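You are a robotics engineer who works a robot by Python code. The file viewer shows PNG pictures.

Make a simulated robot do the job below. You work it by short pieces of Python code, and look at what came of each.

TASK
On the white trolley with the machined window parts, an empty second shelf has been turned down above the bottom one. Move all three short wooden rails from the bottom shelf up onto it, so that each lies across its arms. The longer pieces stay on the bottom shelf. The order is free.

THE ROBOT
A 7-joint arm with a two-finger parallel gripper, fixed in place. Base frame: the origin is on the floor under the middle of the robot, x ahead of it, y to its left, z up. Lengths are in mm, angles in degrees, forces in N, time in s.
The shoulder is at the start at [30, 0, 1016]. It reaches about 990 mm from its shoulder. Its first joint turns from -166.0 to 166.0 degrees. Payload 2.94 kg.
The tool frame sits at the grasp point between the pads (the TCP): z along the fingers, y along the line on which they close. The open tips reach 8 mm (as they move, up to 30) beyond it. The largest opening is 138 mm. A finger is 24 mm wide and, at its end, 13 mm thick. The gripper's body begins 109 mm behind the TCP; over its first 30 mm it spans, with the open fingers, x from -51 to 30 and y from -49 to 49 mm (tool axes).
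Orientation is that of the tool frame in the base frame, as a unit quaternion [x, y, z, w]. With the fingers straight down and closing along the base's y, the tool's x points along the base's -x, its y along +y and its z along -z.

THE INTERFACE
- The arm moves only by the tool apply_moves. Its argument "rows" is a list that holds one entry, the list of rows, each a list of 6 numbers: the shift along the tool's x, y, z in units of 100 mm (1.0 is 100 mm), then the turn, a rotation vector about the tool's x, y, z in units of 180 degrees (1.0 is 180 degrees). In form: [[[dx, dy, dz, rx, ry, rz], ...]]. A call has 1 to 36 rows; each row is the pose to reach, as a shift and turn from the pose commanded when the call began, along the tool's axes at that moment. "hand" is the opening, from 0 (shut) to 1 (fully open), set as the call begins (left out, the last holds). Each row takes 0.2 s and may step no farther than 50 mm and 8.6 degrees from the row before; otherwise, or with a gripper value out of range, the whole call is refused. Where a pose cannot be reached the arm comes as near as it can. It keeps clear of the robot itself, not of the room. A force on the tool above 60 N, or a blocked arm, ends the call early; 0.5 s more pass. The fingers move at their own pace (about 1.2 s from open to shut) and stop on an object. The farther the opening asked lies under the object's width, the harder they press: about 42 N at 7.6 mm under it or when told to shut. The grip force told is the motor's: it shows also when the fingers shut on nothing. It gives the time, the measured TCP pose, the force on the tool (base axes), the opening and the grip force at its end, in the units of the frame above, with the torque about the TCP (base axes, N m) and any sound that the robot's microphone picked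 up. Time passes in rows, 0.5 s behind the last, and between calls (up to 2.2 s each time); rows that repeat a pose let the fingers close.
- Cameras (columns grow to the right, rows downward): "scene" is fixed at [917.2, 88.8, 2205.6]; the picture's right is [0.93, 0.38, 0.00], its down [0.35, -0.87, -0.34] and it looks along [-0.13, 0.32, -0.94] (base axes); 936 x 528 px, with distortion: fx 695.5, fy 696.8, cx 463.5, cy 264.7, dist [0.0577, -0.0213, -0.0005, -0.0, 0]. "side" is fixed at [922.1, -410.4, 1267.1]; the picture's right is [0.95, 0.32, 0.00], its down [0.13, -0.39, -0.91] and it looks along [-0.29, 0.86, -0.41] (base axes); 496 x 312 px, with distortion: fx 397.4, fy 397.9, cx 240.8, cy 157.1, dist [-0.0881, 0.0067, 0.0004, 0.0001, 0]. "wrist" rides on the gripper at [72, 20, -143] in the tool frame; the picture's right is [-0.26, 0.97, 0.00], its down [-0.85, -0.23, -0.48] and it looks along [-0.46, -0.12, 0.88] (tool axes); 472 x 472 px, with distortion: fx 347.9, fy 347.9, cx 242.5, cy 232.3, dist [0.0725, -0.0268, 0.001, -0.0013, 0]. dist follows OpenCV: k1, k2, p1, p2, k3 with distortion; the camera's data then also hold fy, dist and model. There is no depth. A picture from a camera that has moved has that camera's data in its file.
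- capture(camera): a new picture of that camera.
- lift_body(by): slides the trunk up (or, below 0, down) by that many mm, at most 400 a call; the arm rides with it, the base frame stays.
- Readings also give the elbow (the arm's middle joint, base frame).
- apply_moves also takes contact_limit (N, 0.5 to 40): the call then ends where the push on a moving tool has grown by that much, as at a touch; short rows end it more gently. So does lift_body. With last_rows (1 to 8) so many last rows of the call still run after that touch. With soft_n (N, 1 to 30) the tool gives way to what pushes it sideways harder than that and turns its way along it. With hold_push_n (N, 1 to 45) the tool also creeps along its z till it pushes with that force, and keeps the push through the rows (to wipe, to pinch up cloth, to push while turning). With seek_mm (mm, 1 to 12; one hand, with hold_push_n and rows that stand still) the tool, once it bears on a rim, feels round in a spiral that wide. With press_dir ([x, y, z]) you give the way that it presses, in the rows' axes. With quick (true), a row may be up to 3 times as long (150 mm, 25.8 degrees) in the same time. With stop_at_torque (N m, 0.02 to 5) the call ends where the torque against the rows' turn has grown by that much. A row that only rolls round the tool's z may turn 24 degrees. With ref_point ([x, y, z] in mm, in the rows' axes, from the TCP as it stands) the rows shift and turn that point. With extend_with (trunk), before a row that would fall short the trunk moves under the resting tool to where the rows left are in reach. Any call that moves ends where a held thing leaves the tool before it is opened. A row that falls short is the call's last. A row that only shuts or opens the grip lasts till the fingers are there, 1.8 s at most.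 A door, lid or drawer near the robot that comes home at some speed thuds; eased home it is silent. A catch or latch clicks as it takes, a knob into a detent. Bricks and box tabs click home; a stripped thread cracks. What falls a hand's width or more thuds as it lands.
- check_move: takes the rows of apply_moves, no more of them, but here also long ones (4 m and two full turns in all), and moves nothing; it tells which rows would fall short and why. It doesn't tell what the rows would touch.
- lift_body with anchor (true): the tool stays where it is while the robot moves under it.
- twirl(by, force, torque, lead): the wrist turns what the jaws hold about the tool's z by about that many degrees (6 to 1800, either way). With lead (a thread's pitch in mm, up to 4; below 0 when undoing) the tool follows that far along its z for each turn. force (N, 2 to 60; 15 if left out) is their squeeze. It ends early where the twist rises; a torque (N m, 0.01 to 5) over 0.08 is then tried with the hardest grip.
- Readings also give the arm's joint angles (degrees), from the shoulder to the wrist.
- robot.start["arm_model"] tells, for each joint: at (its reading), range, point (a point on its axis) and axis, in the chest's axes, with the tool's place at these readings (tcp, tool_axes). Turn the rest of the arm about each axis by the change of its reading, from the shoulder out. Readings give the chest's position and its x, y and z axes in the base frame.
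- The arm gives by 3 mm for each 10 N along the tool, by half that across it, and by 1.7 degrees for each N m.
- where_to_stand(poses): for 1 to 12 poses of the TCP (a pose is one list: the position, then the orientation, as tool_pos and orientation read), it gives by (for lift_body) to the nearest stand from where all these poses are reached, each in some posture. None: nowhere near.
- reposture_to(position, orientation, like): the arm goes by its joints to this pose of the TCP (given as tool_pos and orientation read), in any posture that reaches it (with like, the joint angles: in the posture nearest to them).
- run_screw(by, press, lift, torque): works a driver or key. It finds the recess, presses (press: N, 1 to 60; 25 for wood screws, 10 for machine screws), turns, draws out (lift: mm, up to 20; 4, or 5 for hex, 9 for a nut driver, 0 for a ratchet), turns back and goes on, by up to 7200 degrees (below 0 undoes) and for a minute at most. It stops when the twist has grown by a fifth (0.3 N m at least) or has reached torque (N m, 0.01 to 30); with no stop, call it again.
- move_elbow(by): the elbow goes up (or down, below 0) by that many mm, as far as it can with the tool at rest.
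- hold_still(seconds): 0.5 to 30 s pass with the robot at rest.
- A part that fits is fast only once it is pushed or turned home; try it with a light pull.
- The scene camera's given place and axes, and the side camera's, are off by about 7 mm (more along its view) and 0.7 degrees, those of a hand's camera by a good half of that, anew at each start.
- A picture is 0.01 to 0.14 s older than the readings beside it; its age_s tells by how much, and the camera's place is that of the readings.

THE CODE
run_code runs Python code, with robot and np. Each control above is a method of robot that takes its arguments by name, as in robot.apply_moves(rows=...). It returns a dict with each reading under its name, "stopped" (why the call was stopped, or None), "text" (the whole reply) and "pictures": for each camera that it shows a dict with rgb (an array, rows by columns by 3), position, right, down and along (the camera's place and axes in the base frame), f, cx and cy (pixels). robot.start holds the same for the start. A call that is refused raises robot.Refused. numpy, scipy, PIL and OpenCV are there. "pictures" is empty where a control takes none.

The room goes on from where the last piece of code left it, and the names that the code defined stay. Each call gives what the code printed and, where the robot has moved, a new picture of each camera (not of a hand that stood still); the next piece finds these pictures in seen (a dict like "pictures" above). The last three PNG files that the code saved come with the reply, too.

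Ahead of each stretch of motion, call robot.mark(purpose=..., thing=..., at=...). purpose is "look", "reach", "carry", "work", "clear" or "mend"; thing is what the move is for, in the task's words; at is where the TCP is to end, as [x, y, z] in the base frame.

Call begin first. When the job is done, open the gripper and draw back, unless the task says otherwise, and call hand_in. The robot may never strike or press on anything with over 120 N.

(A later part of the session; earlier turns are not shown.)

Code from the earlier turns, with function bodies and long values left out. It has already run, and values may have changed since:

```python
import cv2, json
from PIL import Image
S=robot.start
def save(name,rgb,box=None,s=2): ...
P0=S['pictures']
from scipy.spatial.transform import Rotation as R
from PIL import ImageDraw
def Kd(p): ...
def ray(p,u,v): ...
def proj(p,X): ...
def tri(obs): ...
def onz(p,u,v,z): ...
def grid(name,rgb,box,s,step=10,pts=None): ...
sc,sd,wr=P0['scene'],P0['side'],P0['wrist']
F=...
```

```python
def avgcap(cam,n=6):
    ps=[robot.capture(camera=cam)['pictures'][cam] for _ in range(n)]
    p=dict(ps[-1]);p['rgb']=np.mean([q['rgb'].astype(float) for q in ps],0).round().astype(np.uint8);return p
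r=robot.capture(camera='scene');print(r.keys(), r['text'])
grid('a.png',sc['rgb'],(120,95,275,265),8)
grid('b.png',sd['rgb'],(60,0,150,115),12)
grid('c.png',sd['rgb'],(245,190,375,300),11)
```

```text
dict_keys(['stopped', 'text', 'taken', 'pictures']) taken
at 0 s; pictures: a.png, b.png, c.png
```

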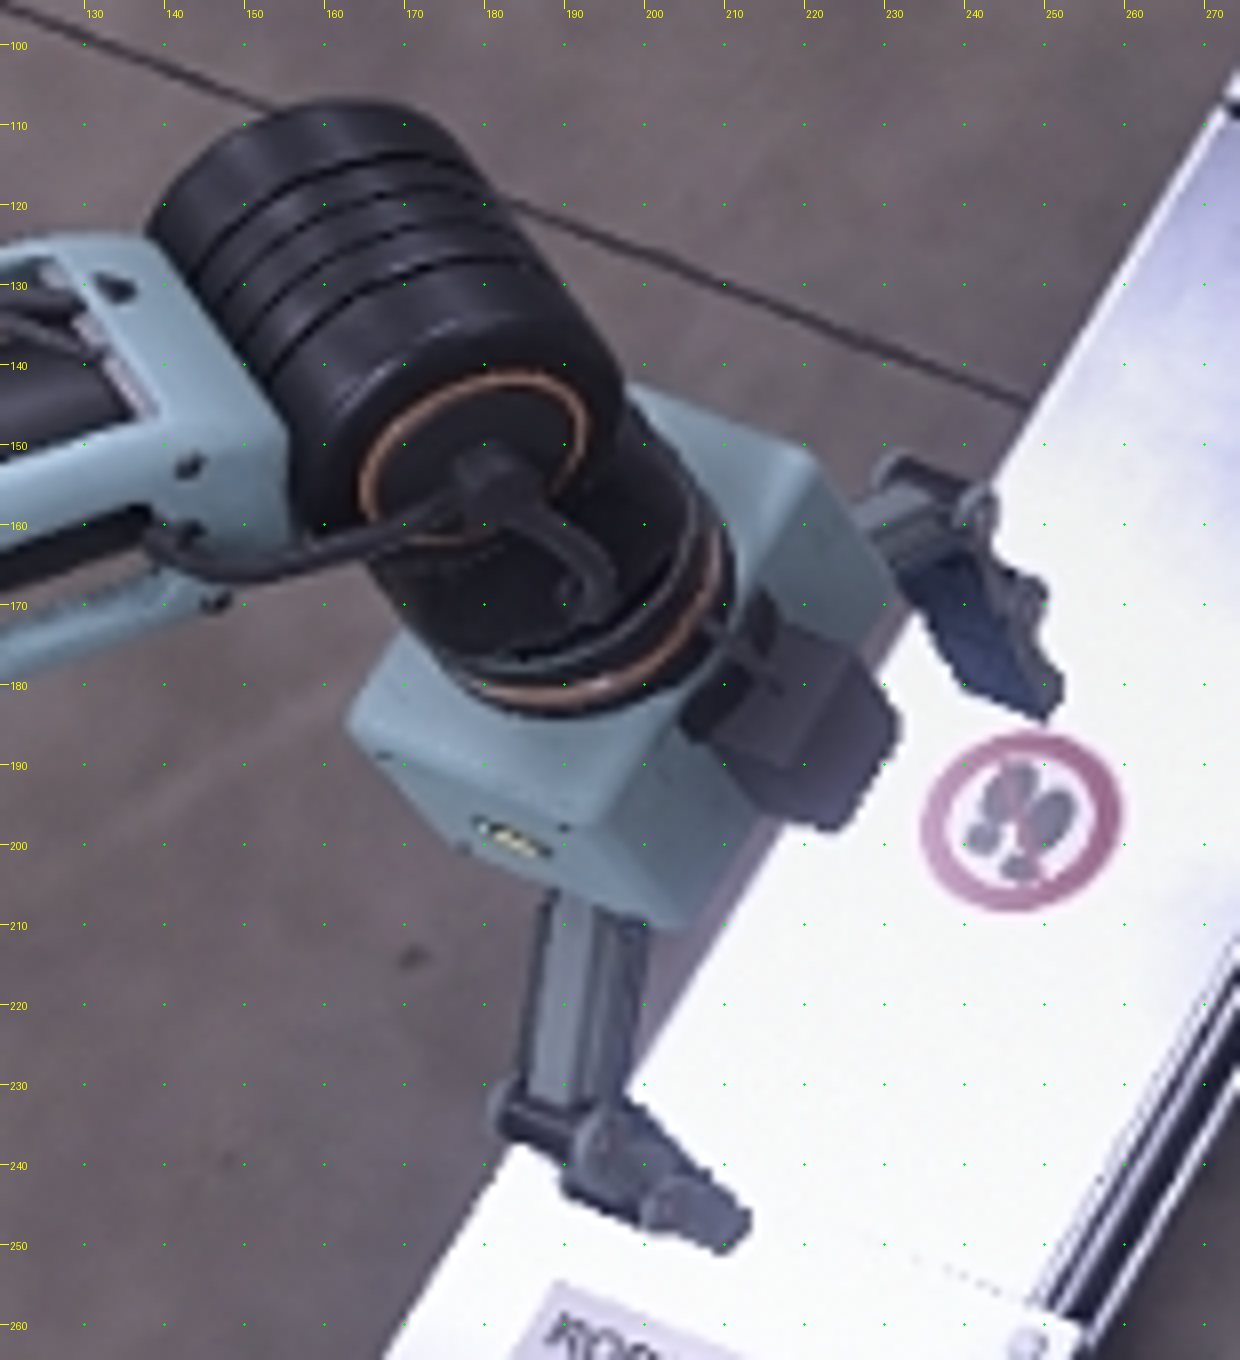

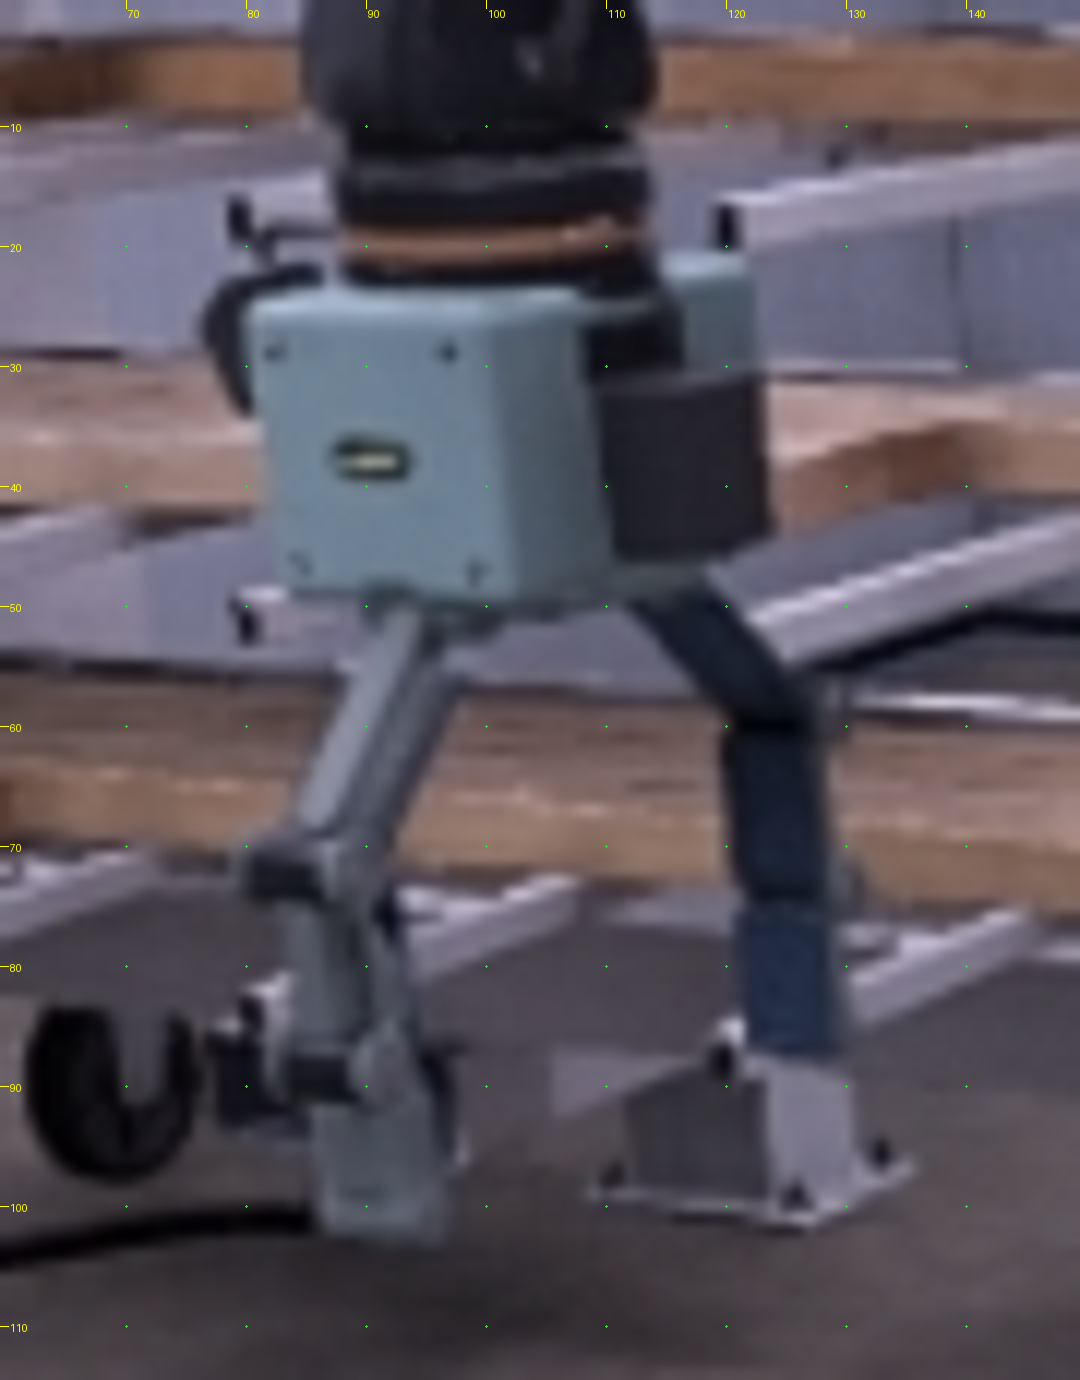

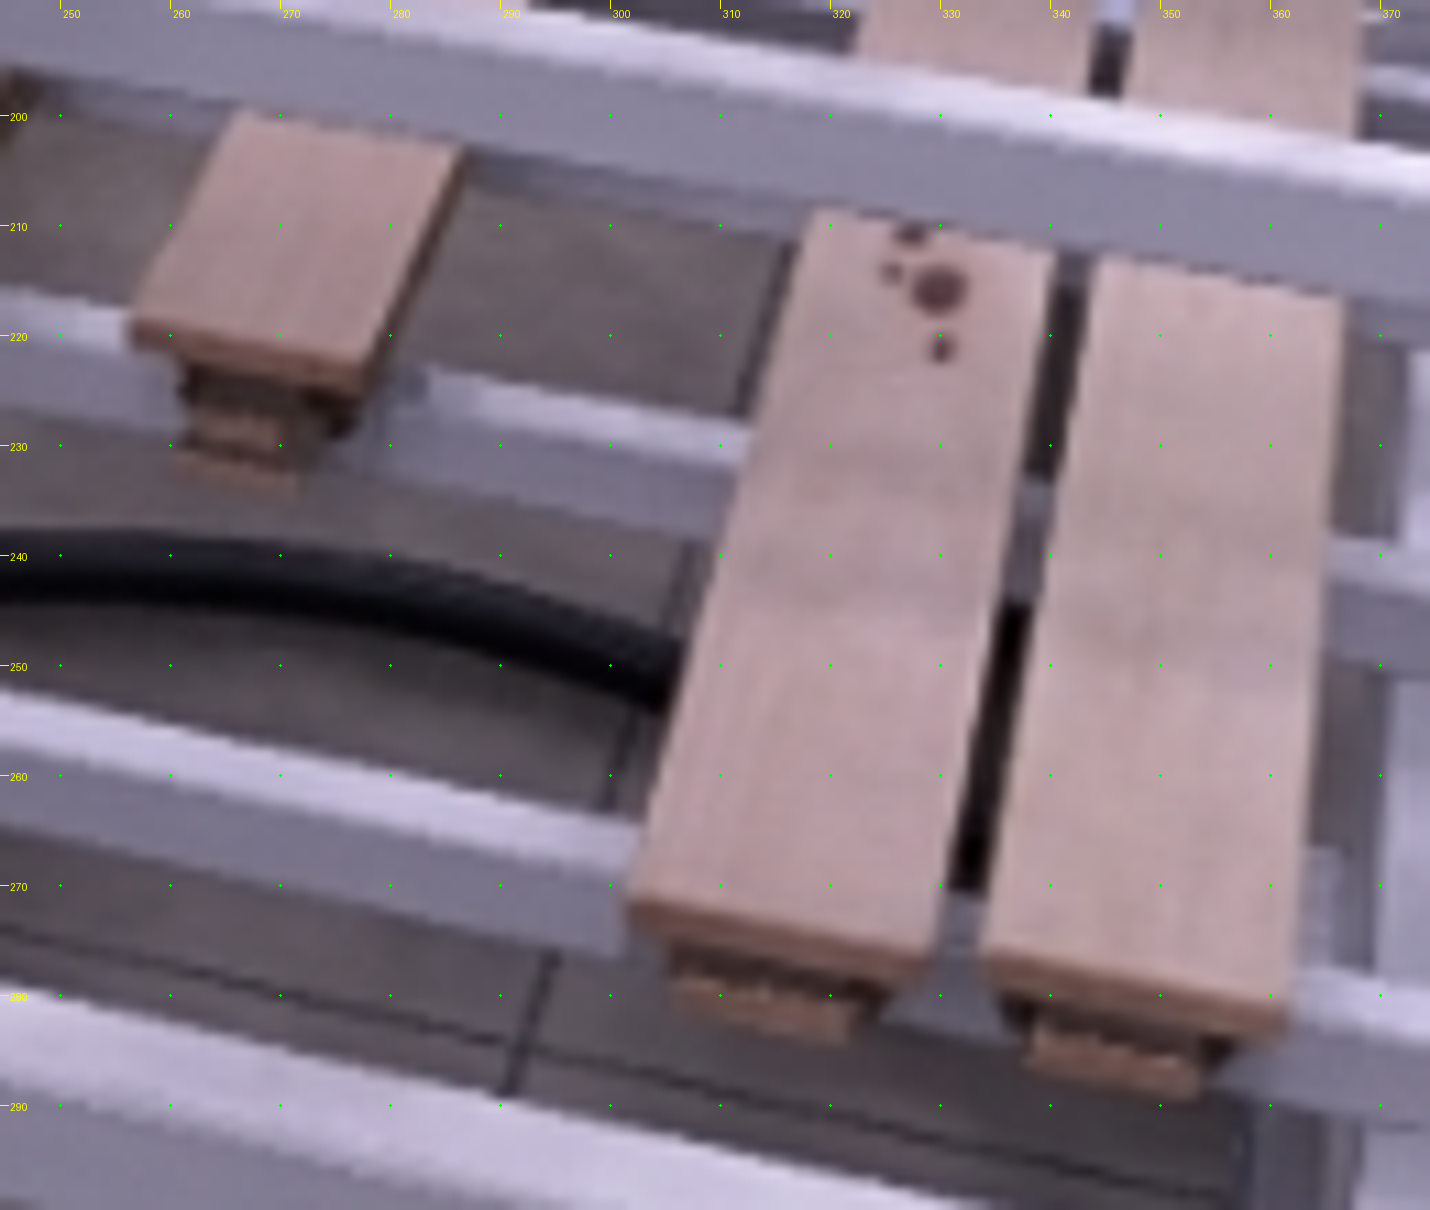

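```python
from scipy.optimize import least_squares
F.update({
'U3n':[(381.4,142.25),(210.6,129.5),None],'U3f':[(384.5,136.25),(212.1,127.6),None],
'U4n':[(400.1,106.4),(221.6,119.9),None],'U4f':[(403,100.9),(223,118.4),None],
'U5n':[(418.75,70.4),(231.5,110.75),None],'U6n':[(441.75,26.6),(242.6,101.4),None],
'U0n':[(235.8,419),(80.8,245.5),None],
'g1fl':[(572.6,141.7),(331.6,158.5),None],'g1fr':[(596.8,149.9),(349.1,160.5),None],
'g2fl':[(603.1,151.5),(352.6,161),None],'g2fr':[(627.5,159.9),(370.5,163.1),None],
'g1l':[(474.5,386.8),(301.5,270.8),(283.5,361.5)],'g1r':[(502.8,397.5),(329.2,276.0),(289.5,382.7)],
'g2l':[(507.8,398.8),(333.8,275.8),(293.1,385.1)],'g2r':[(535.5,409.2),(361.8,281.2),(299.1,404.3)],
'knot':[(250.8+280,288.6),(329.8,215.8),(414.3,351)],
'pL2':[(614.8,329.1),(404.2,231.2),(411.9,415.5)],'pL1':[(590.2,399.5),(406.5,271.8),None],
'pU1':[(644.6,394.4),(458.8,198.5),None],'pU2':[(671.3,314.2),(448.2,165.2),None],
'lab':[(183.6,199),(90.4,37.9),None],'s1':[(167.6,188.9),(82.25,28.75),None],'s2':[(190.1,198),(96.75,28.8),None],
'sg1':[(247.2,197.1),(149,212.2),None],'sg2':[(309.7,99),(193,167.4),None],'sg3':[(514.8,13.5),(272,176.8),None],
'r1fl':[(411.6,98.25),None,None],'r1fr':[(433.75,106.9),None,None],
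'r2fl':[(459.5,115.4),None,None],'r2fr':[(482.5,123.9),None,None],
'r3fl':[(508.75,132.1),None,None],'r3fr':[(532.25,140.9),None,None],
'L3n':[(366.6,177),None,None],'L3f':[(369.5,171.6),None,None],
'ft1':[(250.1,185),(129.3,87.6),(400.5,214)],'ft2':[None,(121.75,87),(398.5,165.5)],
'ft3':[(213.5,247.25),None,(125.5,278.3)],'ft4':[None,None,(105.5,239.5)],
})
OBS=[(k,c,P0[c],q) for k,v in F.items() for c,q in zip(('scene','side','wrist'),v) if q]
def corr(p,c6):
    M=np.array([p['right'],p['down'],p['along']],float).T
    U,_,Vt=np.linalg.svd(M);M=U@Vt
    M2=M@R.from_rotvec(np.radians(c6[3:])).as_matrix()
    q=dict(p);q['position']=np.array(p['position'])+M@c6[:3];q['right'],q['down'],q['along']=M2.T
    return q
railk=[k for k in F if k[0] in 'rg' or k=='knot'];Uk=[k for k in F if k[0]=='U'];Lk=[k for k in F if k[0]=='L']
def BA(OBS,extra=None,X0=None):
    keys=sorted({o[0] for o in OBS});x0=[]
    for k in keys:
        ob=[(o[2],*o[3]) for o in OBS if o[0]==k]
        if X0 and k in X0: x0.append(X0[k])
        else: x0.append(tri(ob)[0] if len(ob)>1 else onz(*ob[0],989 if k[0]=='f' else 600))
    x0=np.r_[np.zeros(18),np.ravel(x0)]
    groups={}
    for o in OBS: groups.setdefault(id(o[2]),[]).append(o)
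    def res(x):
        C=dict(zip(('scene','side','wrist'),x[:18].reshape(3,6)));X=dict(zip(keys,x[18:].reshape(-1,3)))
        r=[]
        for g in groups.values():
            p=corr(g[0][2],C[g[0][1]])
            w=np.array([[2.0 if o[0][:2]=='ft' else .5] for o in g])
            r+=list(((proj(p,[X[o[0]] for o in g])-np.array([o[3] for o in g]))/w).ravel())
        for c,s in (('scene',1),('side',1),('wrist',.55)): r+=list(C[c]/(s*np.array([5,5,8,.5,.5,.5])))
        for ks,s in ((railk,1.5),(Uk,1),(Lk,1),(['sg1','sg2','sg3'],1)):
            z=np.array([X[k][2] for k in ks]);r+=list((z-z.mean())/s)
        r+=[(X['lab'][0]-280)/1,(X['lab'][1]-374.8)/1.5,(X['s1'][0]+X['s2'][0]-560)/2,(X['s1'][1]-374.8)/1.5,(X['s2'][1]-374.8)/1.5]
        for k,v in (('ft1',(292,493,988.6)),('ft2',(268,493,988.6)),('ft3',(292,354.6,988.6)),('ft4',(268,354.6,988.6))): r+=list((X[k]-v)/1.5)
        if extra: r+=extra(X)
        return np.array(r)
    s=least_squares(res,x0,loss='soft_l1',x_scale='jac',max_nfev=60)
    x=s.x
    print('cost',s.cost,len(s.fun))
    return dict(zip(('scene','side','wrist'),x[:18].reshape(3,6))),dict(zip(keys,x[18:].reshape(-1,3)))
np.set_printoptions(suppress=True,precision=2)
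C,X=BA(OBS)
print(C)
for k in X: print(k,X[k].round(1))
```

```text
cost 259.1994429619024 300
{'scene': array([-2.85,  0.6 , -0.52,  0.31, -0.44, -0.57]), 'side': array([-1.27, -0.28, -8.44, -0.36, -0.21,  0.02]), 'wrist': array([-4.1 , -3.76,  0.9 , -0.27, -0.1 ,  0.01])}
L1f [337.7 452.3 548.5]
L1n [337.9 432.7 548.9]
L2f [337.9 631.8 548.5]
L2n [337.5 613.  548.5]
L3f [339.  795.8 548.6]
L3n [338.7 778.3 548.6]
U0n [409.5  89.6 774.8]
U1f [409.7 453.1 775. ]
U1n [410.  433.5 774.9]
U2f [409.9 632.  774.9]
U2n [410.5 613.3 775.1]
U3f [409.9 796.3 775.2]
U3n [410.2 779.  775. ]
U4f [410.5 900.7 775.1]
U4n [410.5 884.2 775. ]
U5n [410.5 993.8 775.2]
U6n [ 411.3 1132.9  775. ]
ft1 [292.  492.7 988.5]
ft2 [268.1 492.9 988.6]
ft3 [292.2 354.2 988.8]
ft4 [268.4 354.6 988.8]
g1fl [ 810.9 1059.   598.4]
g1fr [ 878.1 1060.1  598.6]
g1l [819.6 365.  598.2]
g1r [888.7 365.8 598.6]
g2fl [ 893.9 1061.8  598.3]
g2fr [ 960.9 1062.5  598.6]
g2l [899.7 370.  598. ]
g2r [967.  371.4 598.2]
knot [855.2 637.7 598.8]
lab [ 279.9  375.3 1139.8]
pL1 [1074.5  441.3  596.3]
pL2 [1074.   622.2  596. ]
pU1 [1147.5  442.5  823. ]
pU2 [1147.9  620.4  823.1]
r1fl [ 366.5 1017.6  598.5]
r1fr [ 432.2 1016.   598.5]
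r1l [365.8 558.6 599.1]
r1r [431.  558.9 598.6]
r2fl [ 506.1 1018.5  598.5]
r2fr [ 572.5 1018.1  598.5]
r2l [505.8 555.9 598.2]
r2r [571.8 556.3 598.5]
r3fl [ 645.9 1021.7  598.5]
r3fr [ 712.6 1020.8  598.5]
r3l [645.4 552.7 598.4]
r3r [712.3 553.1 598.5]
s1 [ 258.9  375.6 1160.6]
s2 [ 301.4  375.3 1161.1]
sg1 [ 23.2 638.1 441.2]
sg2 [ 38.4 990.7 441.5]
sg3 [ 482.7 1507.7  440.9]
at 0 s; pictures: none, as the robot has not moved
```

```python
F['sg1']=[(247.2,197.1),None,None];F['sg2']=[(309.7,99),(149,212.2),None]
OBS=[(k,c,P0[c],q) for k,v in F.items() for c,q in zip(('scene','side','wrist'),v) if q]
C,X=BA(OBS)
print(C)
for k in X: print(k,X[k].round(1),[ (o[1][:2],(proj(corr(o[2],C[o[1]]),X[k])[0]-o[3]).round(1).tolist()) for o in OBS if o[0]==k])
```

```text
cost 16.55688515671443 298
{'scene': array([-0.31,  1.5 ,  0.44,  0.34, -0.55, -0.57]), 'side': array([-2.67, -0.56, -6.79, -0.36, -0.16, -0.  ]), 'wrist': array([-4.14, -3.78,  0.7 , -0.27, -0.11, -0.01])}
L1f [337.5 452.1 549.4] [('sc', [0.2, -0.2]), ('si', [-0.2, -0.1]), ('wr', [-0.1, 0.1])]
L1n [337.6 432.5 549.8] [('sc', [0.1, 0.1]), ('si', [-0.5, 0.2]), ('wr', [0.2, 0.0])]
L2f [337.4 631.3 549.5] [('sc', [0.0, -0.2]), ('wr', [-0.1, 0.0])]
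L2n [337.1 612.6 549.5] [('sc', [-0.1, 0.0]), ('wr', [0.0, 0.0])]
L3f [338.2 795.3 549.6] [('sc', [0.0, 0.0])]
L3n [338.  777.8 549.6] [('sc', [0.0, 0.0])]
U0n [409.5  89.8 775.2] [('sc', [-0.4, 0.1]), ('si', [0.4, -0.0])]
U1f [409.5 453.  775.3] [('sc', [0.0, -0.4]), ('si', [0.8, -0.1]), ('wr', [-0.3, -0.1])]
U1n [409.8 433.5 775.2] [('sc', [-0.0, -0.1]), ('si', [-0.3, 0.1]), ('wr', [0.1, 0.1])]
U2f [409.6 631.8 775.2] [('sc', [-0.2, 0.0]), ('si', [0.3, -0.1])]
U2n [410.2 613.1 775.4] [('sc', [0.0, -0.0]), ('si', [-0.0, 0.1])]
U3f [409.5 796.1 775.4] [('sc', [-0.2, -0.1]), ('si', [0.4, 0.2])]
U3n [409.9 778.8 775.3] [('sc', [-0.1, -0.0]), ('si', [0.1, 0.0])]
U4f [410.  900.4 775.3] [('sc', [-0.1, -0.0]), ('si', [0.1, 0.1])]
U4n [410.1 884.  775.3] [('sc', [-0.0, 0.0]), ('si', [0.0, -0.0])]
U5n [410.1 993.5 775.5] [('sc', [-0.0, -0.1]), ('si', [0.0, 0.3])]
U6n [ 410.7 1132.5  775.2] [('sc', [-0.1, 0.0]), ('si', [0.1, -0.1])]
ft1 [292.  492.7 988.5] [('sc', [0.4, -0.3]), ('si', [-0.4, 0.1]), ('wr', [0.2, -0.0])]
ft2 [268.  493.  988.6] [('si', [-0.1, -0.0]), ('wr', [0.0, -0.0])]
ft3 [292.2 354.1 988.8] [('sc', [1.1, -1.3]), ('wr', [-0.0, -0.4])]
ft4 [268.4 354.5 988.8] [('wr', [0.0, -0.4])]
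g1fl [ 810.1 1058.2  599. ] [('sc', [-0.0, 0.0]), ('si', [0.0, -0.1])]
g1fr [ 877.1 1059.3  599.3] [('sc', [0.2, 0.1]), ('si', [-0.5, 0.0])]
g1l [818.9 365.1 598.9] [('sc', [0.1, 0.0]), ('si', [0.0, -0.2]), ('wr', [-0.2, -0.1])]
g1r [887.9 365.9 599.3] [('sc', [-0.3, 0.6]), ('si', [0.0, -0.0]), ('wr', [0.7, -0.1])]
g2fl [ 892.9 1061.1  599. ] [('sc', [-0.1, -0.0]), ('si', [0.1, -0.1])]
g2fr [ 959.8 1061.7  599.3] [('sc', [0.2, 0.1]), ('si', [-0.5, 0.0])]
g2l [898.9 370.1 598.7] [('sc', [-0.1, -0.5]), ('si', [0.1, 0.2]), ('wr', [-0.2, 0.2])]
g2r [966.2 371.4 598.9] [('sc', [-0.1, 0.1]), ('si', [0.0, -0.1]), ('wr', [0.1, 0.0])]
knot [854.4 637.5 599.4] [('sc', [0.2, 0.1]), ('si', [-0.1, -0.2]), ('wr', [-0.0, -0.2])]
lab [ 279.9  375.4 1139.3] [('sc', [0.1, 0.1]), ('si', [-0.1, -0.1])]
pL1 [1073.5  441.3  597.1] [('sc', [-0.1, -0.0]), ('si', [0.1, 0.0])]
pL2 [1072.9  622.   596.6] [('sc', [0.0, -0.4]), ('si', [-0.1, 0.6]), ('wr', [-0.1, 0.3])]
pU1 [1146.5  442.5  823.4] [('sc', [-0.0, -0.0]), ('si', [0.0, 0.0])]
pU2 [1146.9  620.2  823.6] [('sc', [-0.1, -0.1]), ('si', [0.2, 0.0])]
r1fl [ 365.7 1017.1  599.1] [('sc', [0.0, 0.0])]
r1fr [ 431.4 1015.5  599.1] [('sc', [0.0, 0.0])]
r1l [365.5 558.4 599.7] [('sc', [0.1, -0.0]), ('si', [-0.1, 0.2]), ('wr', [-0.0, -0.0])]
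r1r [430.6 558.7 599.3] [('sc', [0.0, 0.3]), ('si', [0.2, -0.2]), ('wr', [0.0, -0.1])]
r2fl [ 505.2 1017.9  599.1] [('sc', [0.0, 0.0])]
r2fr [ 571.6 1017.5  599.1] [('sc', [0.0, 0.0])]
r2l [505.4 555.7 598.8] [('sc', [0.1, 0.2]), ('si', [-0.2, -0.2]), ('wr', [0.1, 0.0])]
r2r [571.3 556.1 599.2] [('sc', [-0.1, 0.0]), ('si', [0.3, -0.1]), ('wr', [-0.1, -0.1])]
r3fl [ 645.  1021.1  599.1] [('sc', [0.0, 0.0])]
r3fr [ 711.6 1020.2  599.1] [('sc', [0.0, 0.0])]
r3l [644.8 552.5 599.1] [('sc', [0.2, 0.1]), ('si', [-0.4, 0.0]), ('wr', [0.1, 0.1])]
r3r [711.7 552.9 599.2] [('sc', [0.3, 0.0]), ('si', [-0.3, -0.1]), ('wr', [-0.1, -0.1])]
s1 [ 258.9  375.6 1160. ] [('sc', [0.1, 0.1]), ('si', [-0.3, -0.1])]
s2 [ 301.5  375.4 1160.6] [('sc', [0.0, 0.1]), ('si', [-0.2, -0.0])]
sg1 [-164.2  750.7   78. ] [('sc', [0.0, 0.0])]
sg2 [-146.3 1175.5   78. ] [('sc', [-0.1, -0.0]), ('si', [0.2, 0.1])]
sg3 [ 391.7 1800.2   77.9] [('sc', [-0.1, 0.0]), ('si', [0.3, -0.1])]
at 0 s; pictures: none, as the robot has not moved
```

```python
def cam(p,name): return corr(p,C[name])
scc,sdc,wrc=cam(sc,'scene'),cam(sd,'side'),cam(wr,'wrist')
def onp(p,u,v,ax,val):
    o,r=ray(p,u,v);return (o+r*(val-o[ax])/r[ax]).round(1)
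T0=np.array(S['tool_pos'])
for n,(u,v) in dict(tip=(125.5,87.3),d_top=(124.5,74.7),m_top=(123.5,60.3)).items(): print(n,onp(sdc,u,v,1,493)-T0)
for n,(a,b) in dict(knuck_outer=((185.5,235),(83,72.5)),dist_outer=((194,243.5),(86,89.3)),box_tr=((225,175.5),(122.5,30.5)),box_tl=((217.3,190.5),(116.3,32.3)),box_bl=((223.7,198.5),(117.3,46.5)),body_tr=((194,197),(101,26)),body_br=((204.3,210.5),(102.8,50.5))).items(): 
    t=tri([(scc,*a),(sdc,*b)]);print(n,t[0]-T0,t[1])
print('cam in side',proj(sdc,wrc['position']),'scene',proj(scc,wrc['position']))
print('wrist ctr',proj(scc,T0+[0,0,272]),proj(sdc,T0+[0,0,272]),proj(sdc,T0+[0,0,202]))
grid('a.png',wr['rgb'],(0,220,150,472),6)
grid('b.png',sc['rgb'],(0,80,280,528),3,20)
grid('c.png',wr['rgb'],(270,240,472,420),7)
```

```text
tip [ 0.7 69.2 -8. ]
d_top [ 2.2 69.2 27.3]
m_top [ 4.2 69.2 66.7]
knuck_outer [ -5.1 -87.2  68. ] [0.9, 0.9]
dist_outer [ -5.  -86.7  27.2] [1.5, 1.5]
box_tr [ 48.1  14.2 152.9] [1.0, 1.0]
box_tl [ 50.1 -15.1 152.5] [1.2, 1.2]
box_bl [ 48.3 -14.1 118.6] [0.7, 0.7]
body_tr [ 31.2 -45.5 170.4] [1.3, 1.3]
body_br [ 27.1 -45.1 113.6] [1.4, 1.4]
cam in side [[82.76 34.53]] scene [[165.35 152.82]]
wrist ctr [[167.23 135.51]] [[ 96.14 -20.66]] [[99.76 10.02]]
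at 0 s; pictures: a.png, b.png, c.png
```

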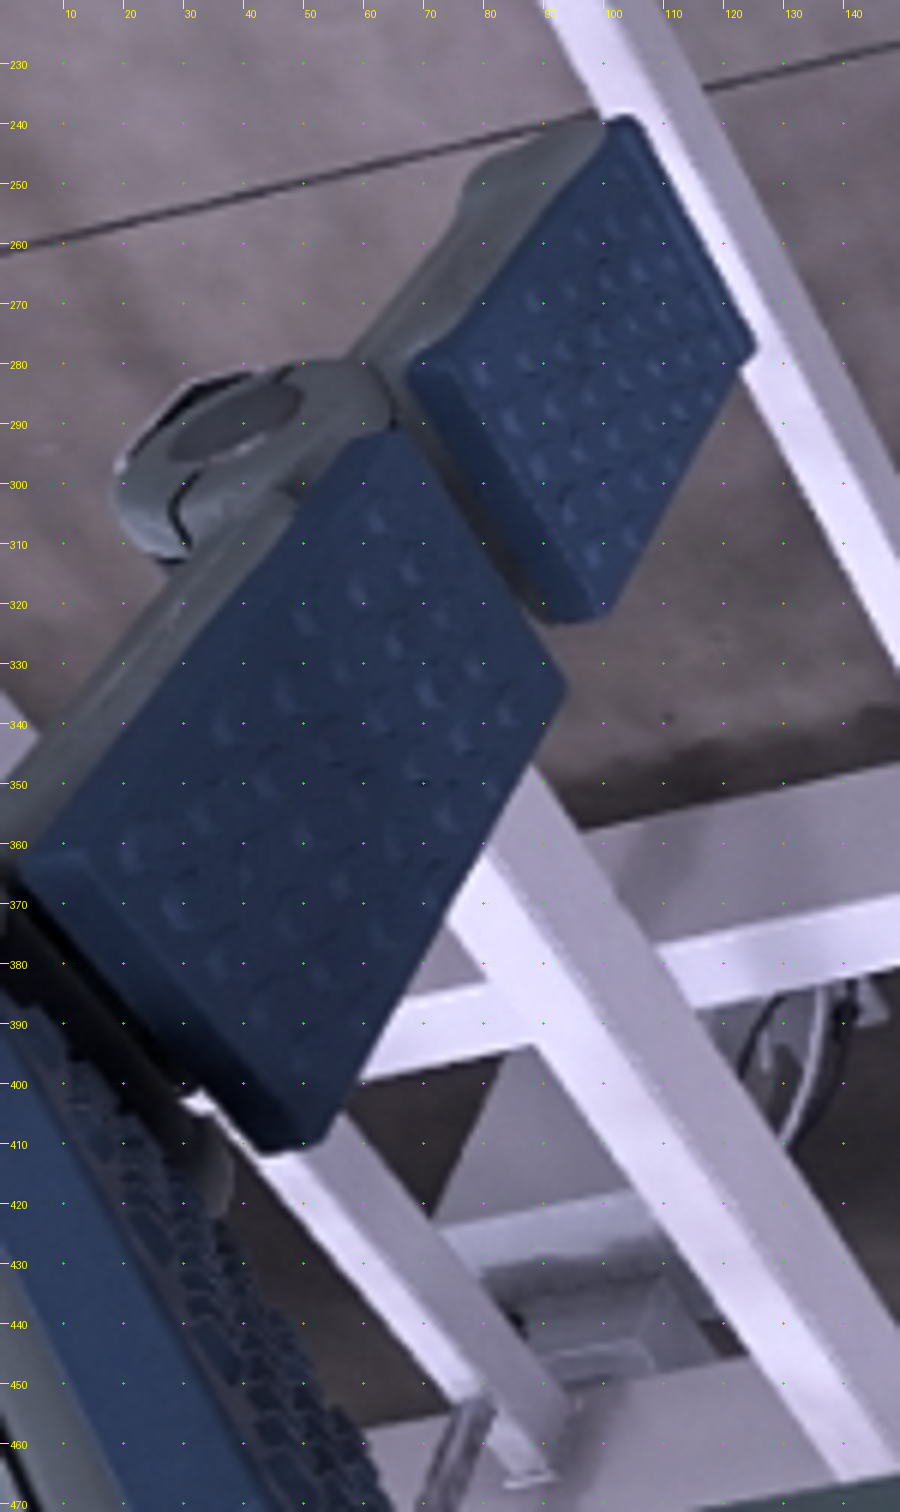

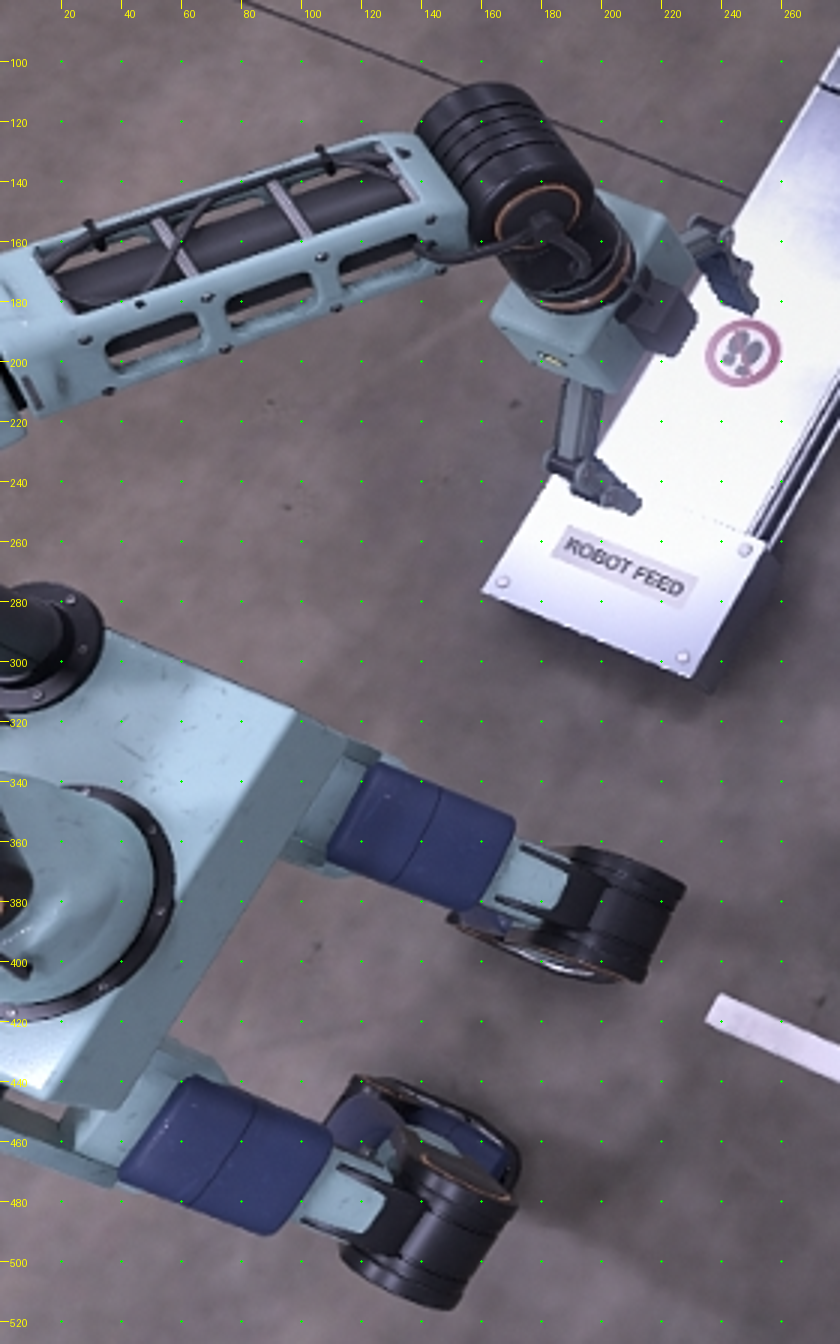

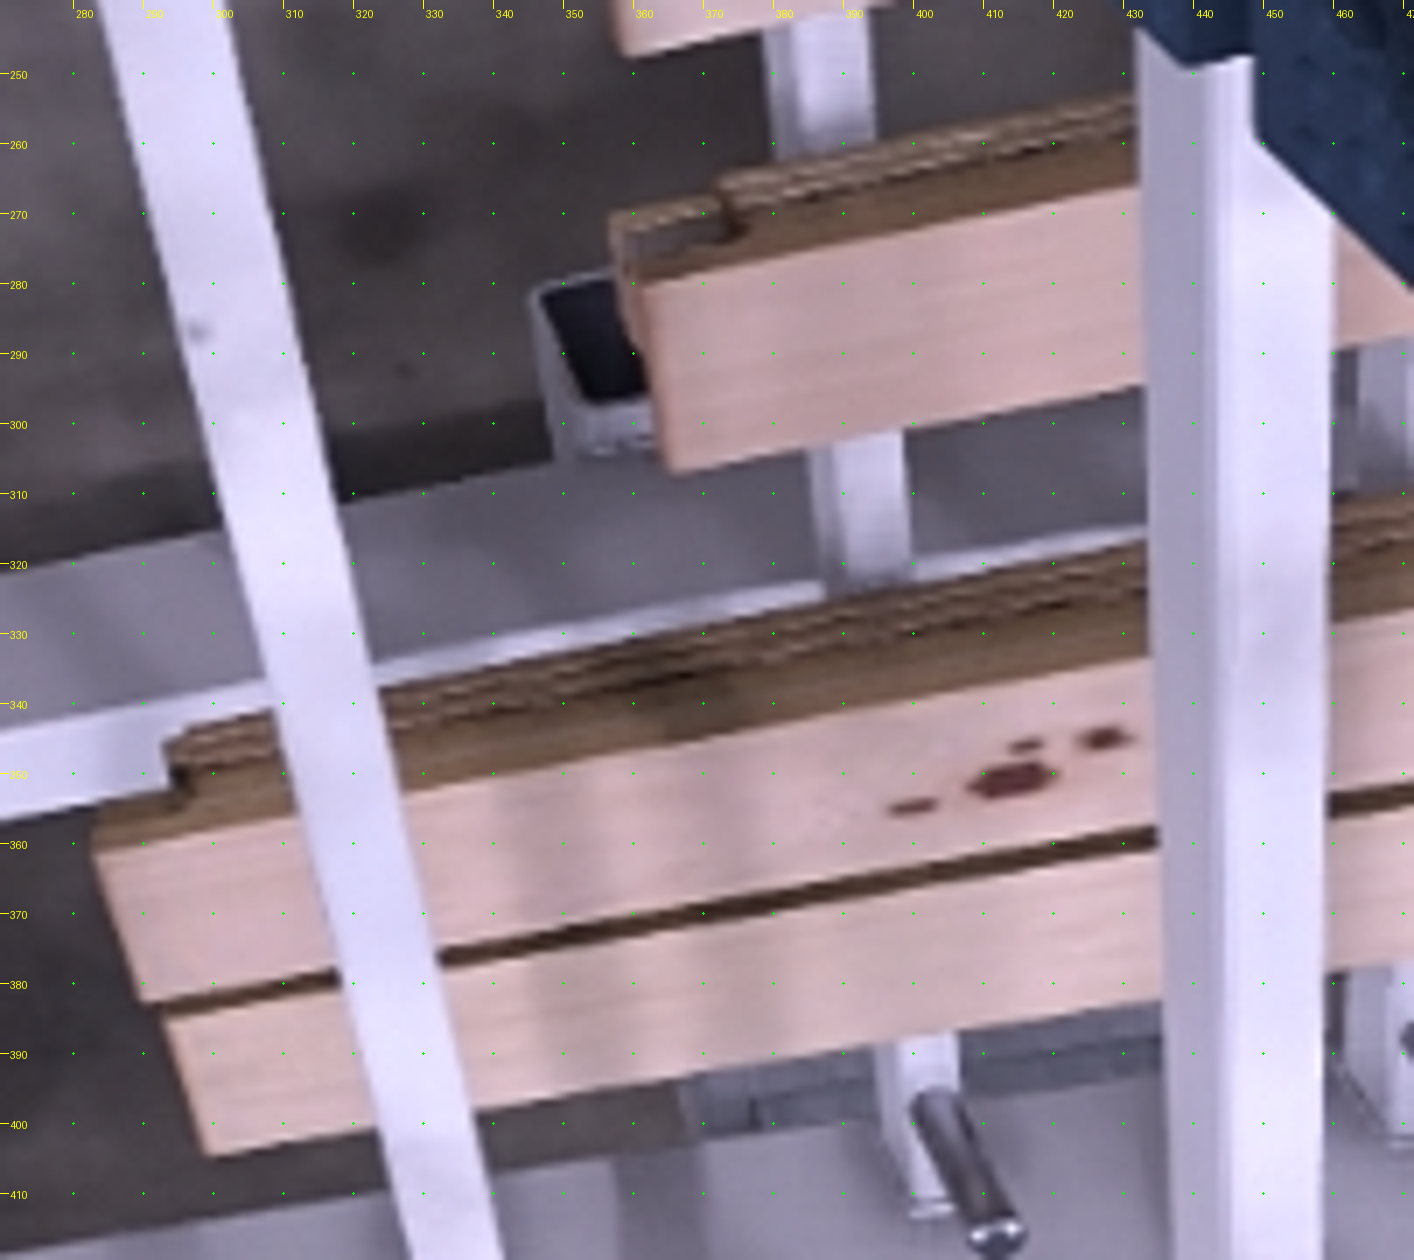

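```python
for n,(u,v) in dict(top=(400,272.7),olive=(400,265.5),bot=(400,259),endtop=(361.5,280.3),endlow=(360.5,276.5),sh_olive=(375,271),sh_bot=(372.3,264.7)).items(): print(n,onp(wrc,u,v,0,645),onp(wrc,u,v,2,549.5))
print('long');
for n,(u,v) in dict(top=(380,343.5),olive=(380,335.5),bot=(380,327.8)).items(): print(n,onp(wrc,u,v,0,816),onp(wrc,u,v,2,549.5))
for n,(u,v,x) in dict(d1=(73,277.5,268),d2=(101,321,292),m1=(66,291.5,268),m2=(94,334,292),m3=(14,361,268),m4=(53,409,292)).items(): print(n,onp(wrc,u,v,0,x)-T0,onp(wrc,u,v,1,354.6)-T0)
print('side profile r3')
for n,(u,v,y) in dict(a=(256.5,221,552.7),b=(277.5,225,552.7),c=(260.5,222,582),d=(260.5,225.5,582),e=(277,226.5,582),f=(275.8,229.3,582),g=(260.5,232,552.7),h=(271.5,234.2,552.7)).items(): print(n,onp(sdc,u,v,1,y))
def ori(pitch,yaw=0,roll=0):
    # fingers along +y, pitched down, yawed toward +x; camera (tool x) on top
    p=np.radians(pitch);z=np.array([0,np.cos(p),-np.sin(p)]);x=np.array([0,np.sin(p),np.cos(p)]);y=np.cross(z,x)
    return R.from_euler('z',-yaw,degrees=True)*R.from_matrix(np.c_[x,y,z])*R.from_euler('z',roll,degrees=True)
print(ori(18).as_matrix())
for pos,pt,yw in [((398,670,597),18,0),((538,660,597),18,0),((678,560,597),15,0),((678,600,597),15,10),((678,620,597),15,14),((678,650,597),15,20),((680,480,823),18,0)]:
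    print(pos,pt,yw,robot.where_to_stand(poses=[list(pos)+ori(pt,yw).as_quat().tolist()])['text'])
```

```text
top [645.  622.1 599. ] [685.6 638.8 549.5]
olive [645.  630.  578.4] [667.8 639.9 549.5]
bot [645.  637.6 558.8] [652.1 640.8 549.5]
endtop [645.  552.5 598.7] [685.3 562.7 549.5]
endlow [645.  554.1 587.1] [675.2 561.8 549.5]
sh_olive [645.  583.5 579.6] [668.8 591.3 549.5]
sh_bot [645.  585.2 558.7] [652.1 587.5 549.5]
long
top [816.  570.9 599.7] [873.2 583.1 549.5]
olive [816.  578.  579.1] [848.5 585.3 549.5]
bot [816.  585.2 558.4] [825.4 587.4 549.5]
d1 [-12.  -71.5  23.1] [-13.6 -69.2  26.1]
d2 [ 12.  -70.8  23.4] [ 10.4 -69.2  25.5]
m1 [-12.  -69.8  32.6] [-12.5 -69.2  33.4]
m2 [ 12.  -70.9  30.9] [ 10.3 -69.2  33.1]
m3 [-12.  -70.4  64.8] [-12.8 -69.2  65.8]
m4 [ 12.  -71.6  63.8] [  9.6 -69.2  65.9]
side profile r3
a [646.1 552.7 590.6]
b [711.4 552.7 590.2]
c [650.8 582.  569.1]
d [651.  582.  556.1]
e [703.7 582.  563.8]
f [700.3 582.  552.6]
g [659.5 552.7 553.3]
h [694.2 552.7 552.9]
[[ 0.    1.    0.  ]
 [ 0.31 -0.    0.95]
 [ 0.95 -0.   -0.31]]
(398, 670, 597) 18 0 by: -200.0
(538, 660, 597) 18 0 by: -200.0
(678, 560, 597) 15 0 by: None
(678, 600, 597) 15 10 by: None
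(678, 620, 597) 15 14 by: None
(678, 650, 597) 15 20 by: None
(680, 480, 823) 18 0 by: None
at 0 s; pictures: scene, wrist, side
```

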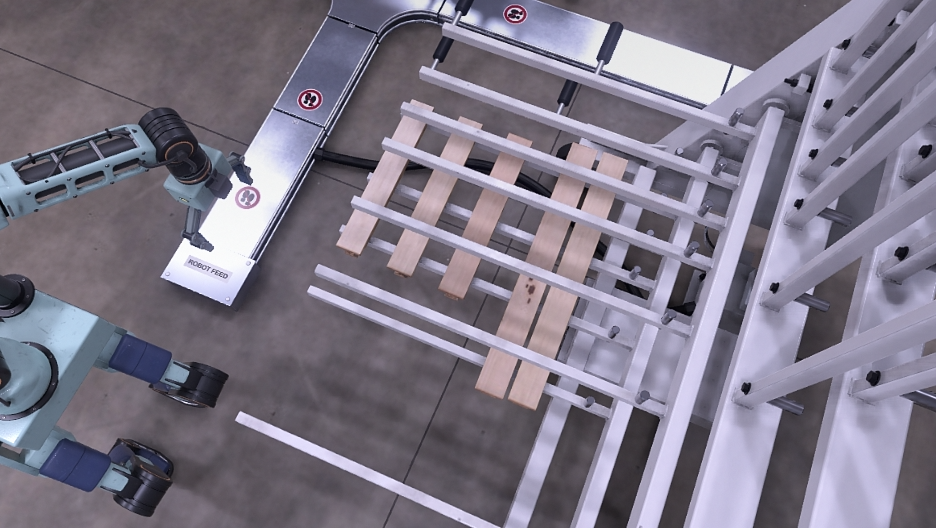

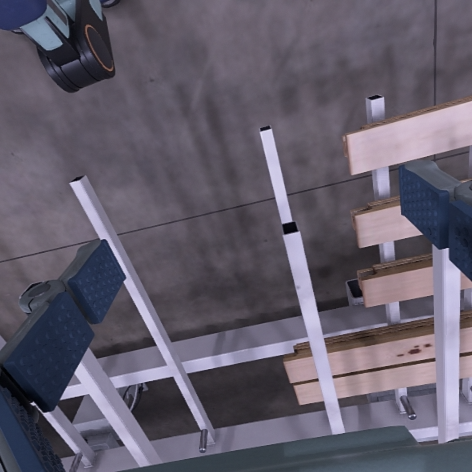

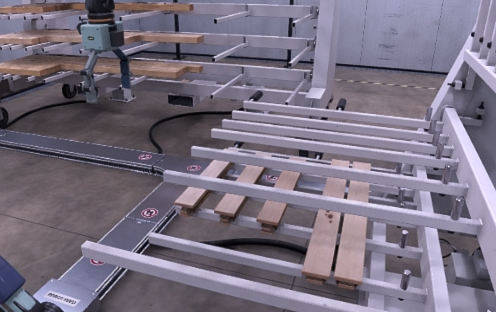

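```python
AM=S['arm_model'];q0=np.array(AM['at']);PT=np.array(AM['point']);AX=np.array(AM['axis']);AX/=np.linalg.norm(AX,axis=1)[:,None];RG=np.array(AM['range'])
def fk(q,chest=(-0.7,0.3,1015.)):
    Rm=np.eye(3);t=np.zeros(3);pts=[];axs=[]
    for i in range(7):
        pts.append(Rm@PT[i]+t+chest);axs.append(Rm@AX[i])
        Ri=R.from_rotvec(AX[i]*np.radians(q[i]-q0[i])).as_matrix()
        t=t+Rm@(PT[i]-Ri@PT[i]);Rm=Rm@Ri
    return Rm@np.array(AM['tcp'])+t+chest,Rm@np.array(AM['tool_axes']).T,np.array(pts),np.array(axs)
for q4 in (2,5,10,15,20,25,30):
    q=q0.copy();q[3]=q4;_,_,p,_=fk(q);print(q4,np.linalg.norm(p[5]-p[1]))
cur_p=np.array(S['tool_pos']);cur_R=R.from_quat(S['orientation'])
def rows_for(poses,p0=None,R0=None):
    p0=cur_p if p0 is None else p0;R0=cur_R if R0 is None else R0
    return [list(R0.inv().apply(np.array(p,float)-p0)/100)+list((R0.inv()*r).as_rotvec()/np.pi) for p,r in poses]
def chk(poses): return robot.check_move(rows=[rows_for(poses)])
r=chk([((300,500,850),ori(50)),((398,670,597),ori(18))]);print(r)
for x in (640,660,670,680,690,700,710):
    print(x,np.linalg.norm(np.array([x,480,920])-272*ori(18).apply([0,0,1])-[29.3,.3,1015]),chk([((400,480,950),ori(30)),((x,480,920),ori(18))])['text'])
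```

```text
2 711.0812608802089
5 712.3034150036901
10 713.2554470327984
15 712.8500170868946
20 711.0878973698871
25 707.9724441225842
30 703.5095912751289
{'stopped': None, 'text': 'every row is in reach', 'every row is in reach': '', 'pictures': {}}
640 649.5543985065235 every row is in reach
660 668.392786181278 every row is in reach
670 677.8369395504877 every row is in reach
680 687.2968184264871 every row is in reach
690 696.771782306927 every row is in reach
700 706.2612240659766 every row is in reach
710 715.7645678707291 would fall short: row 2 (row 2: the arm is stretched; short by 3.0 mm and 0.0 degrees; no clear posture reaches the last pose from here; it does with the tool turned by [0.0, -5.0, -14.0] degrees about the base axes; with extend_with the robot looks for a place from which the rows are in reach)
at 0 s; pictures: scene, wrist, side
```

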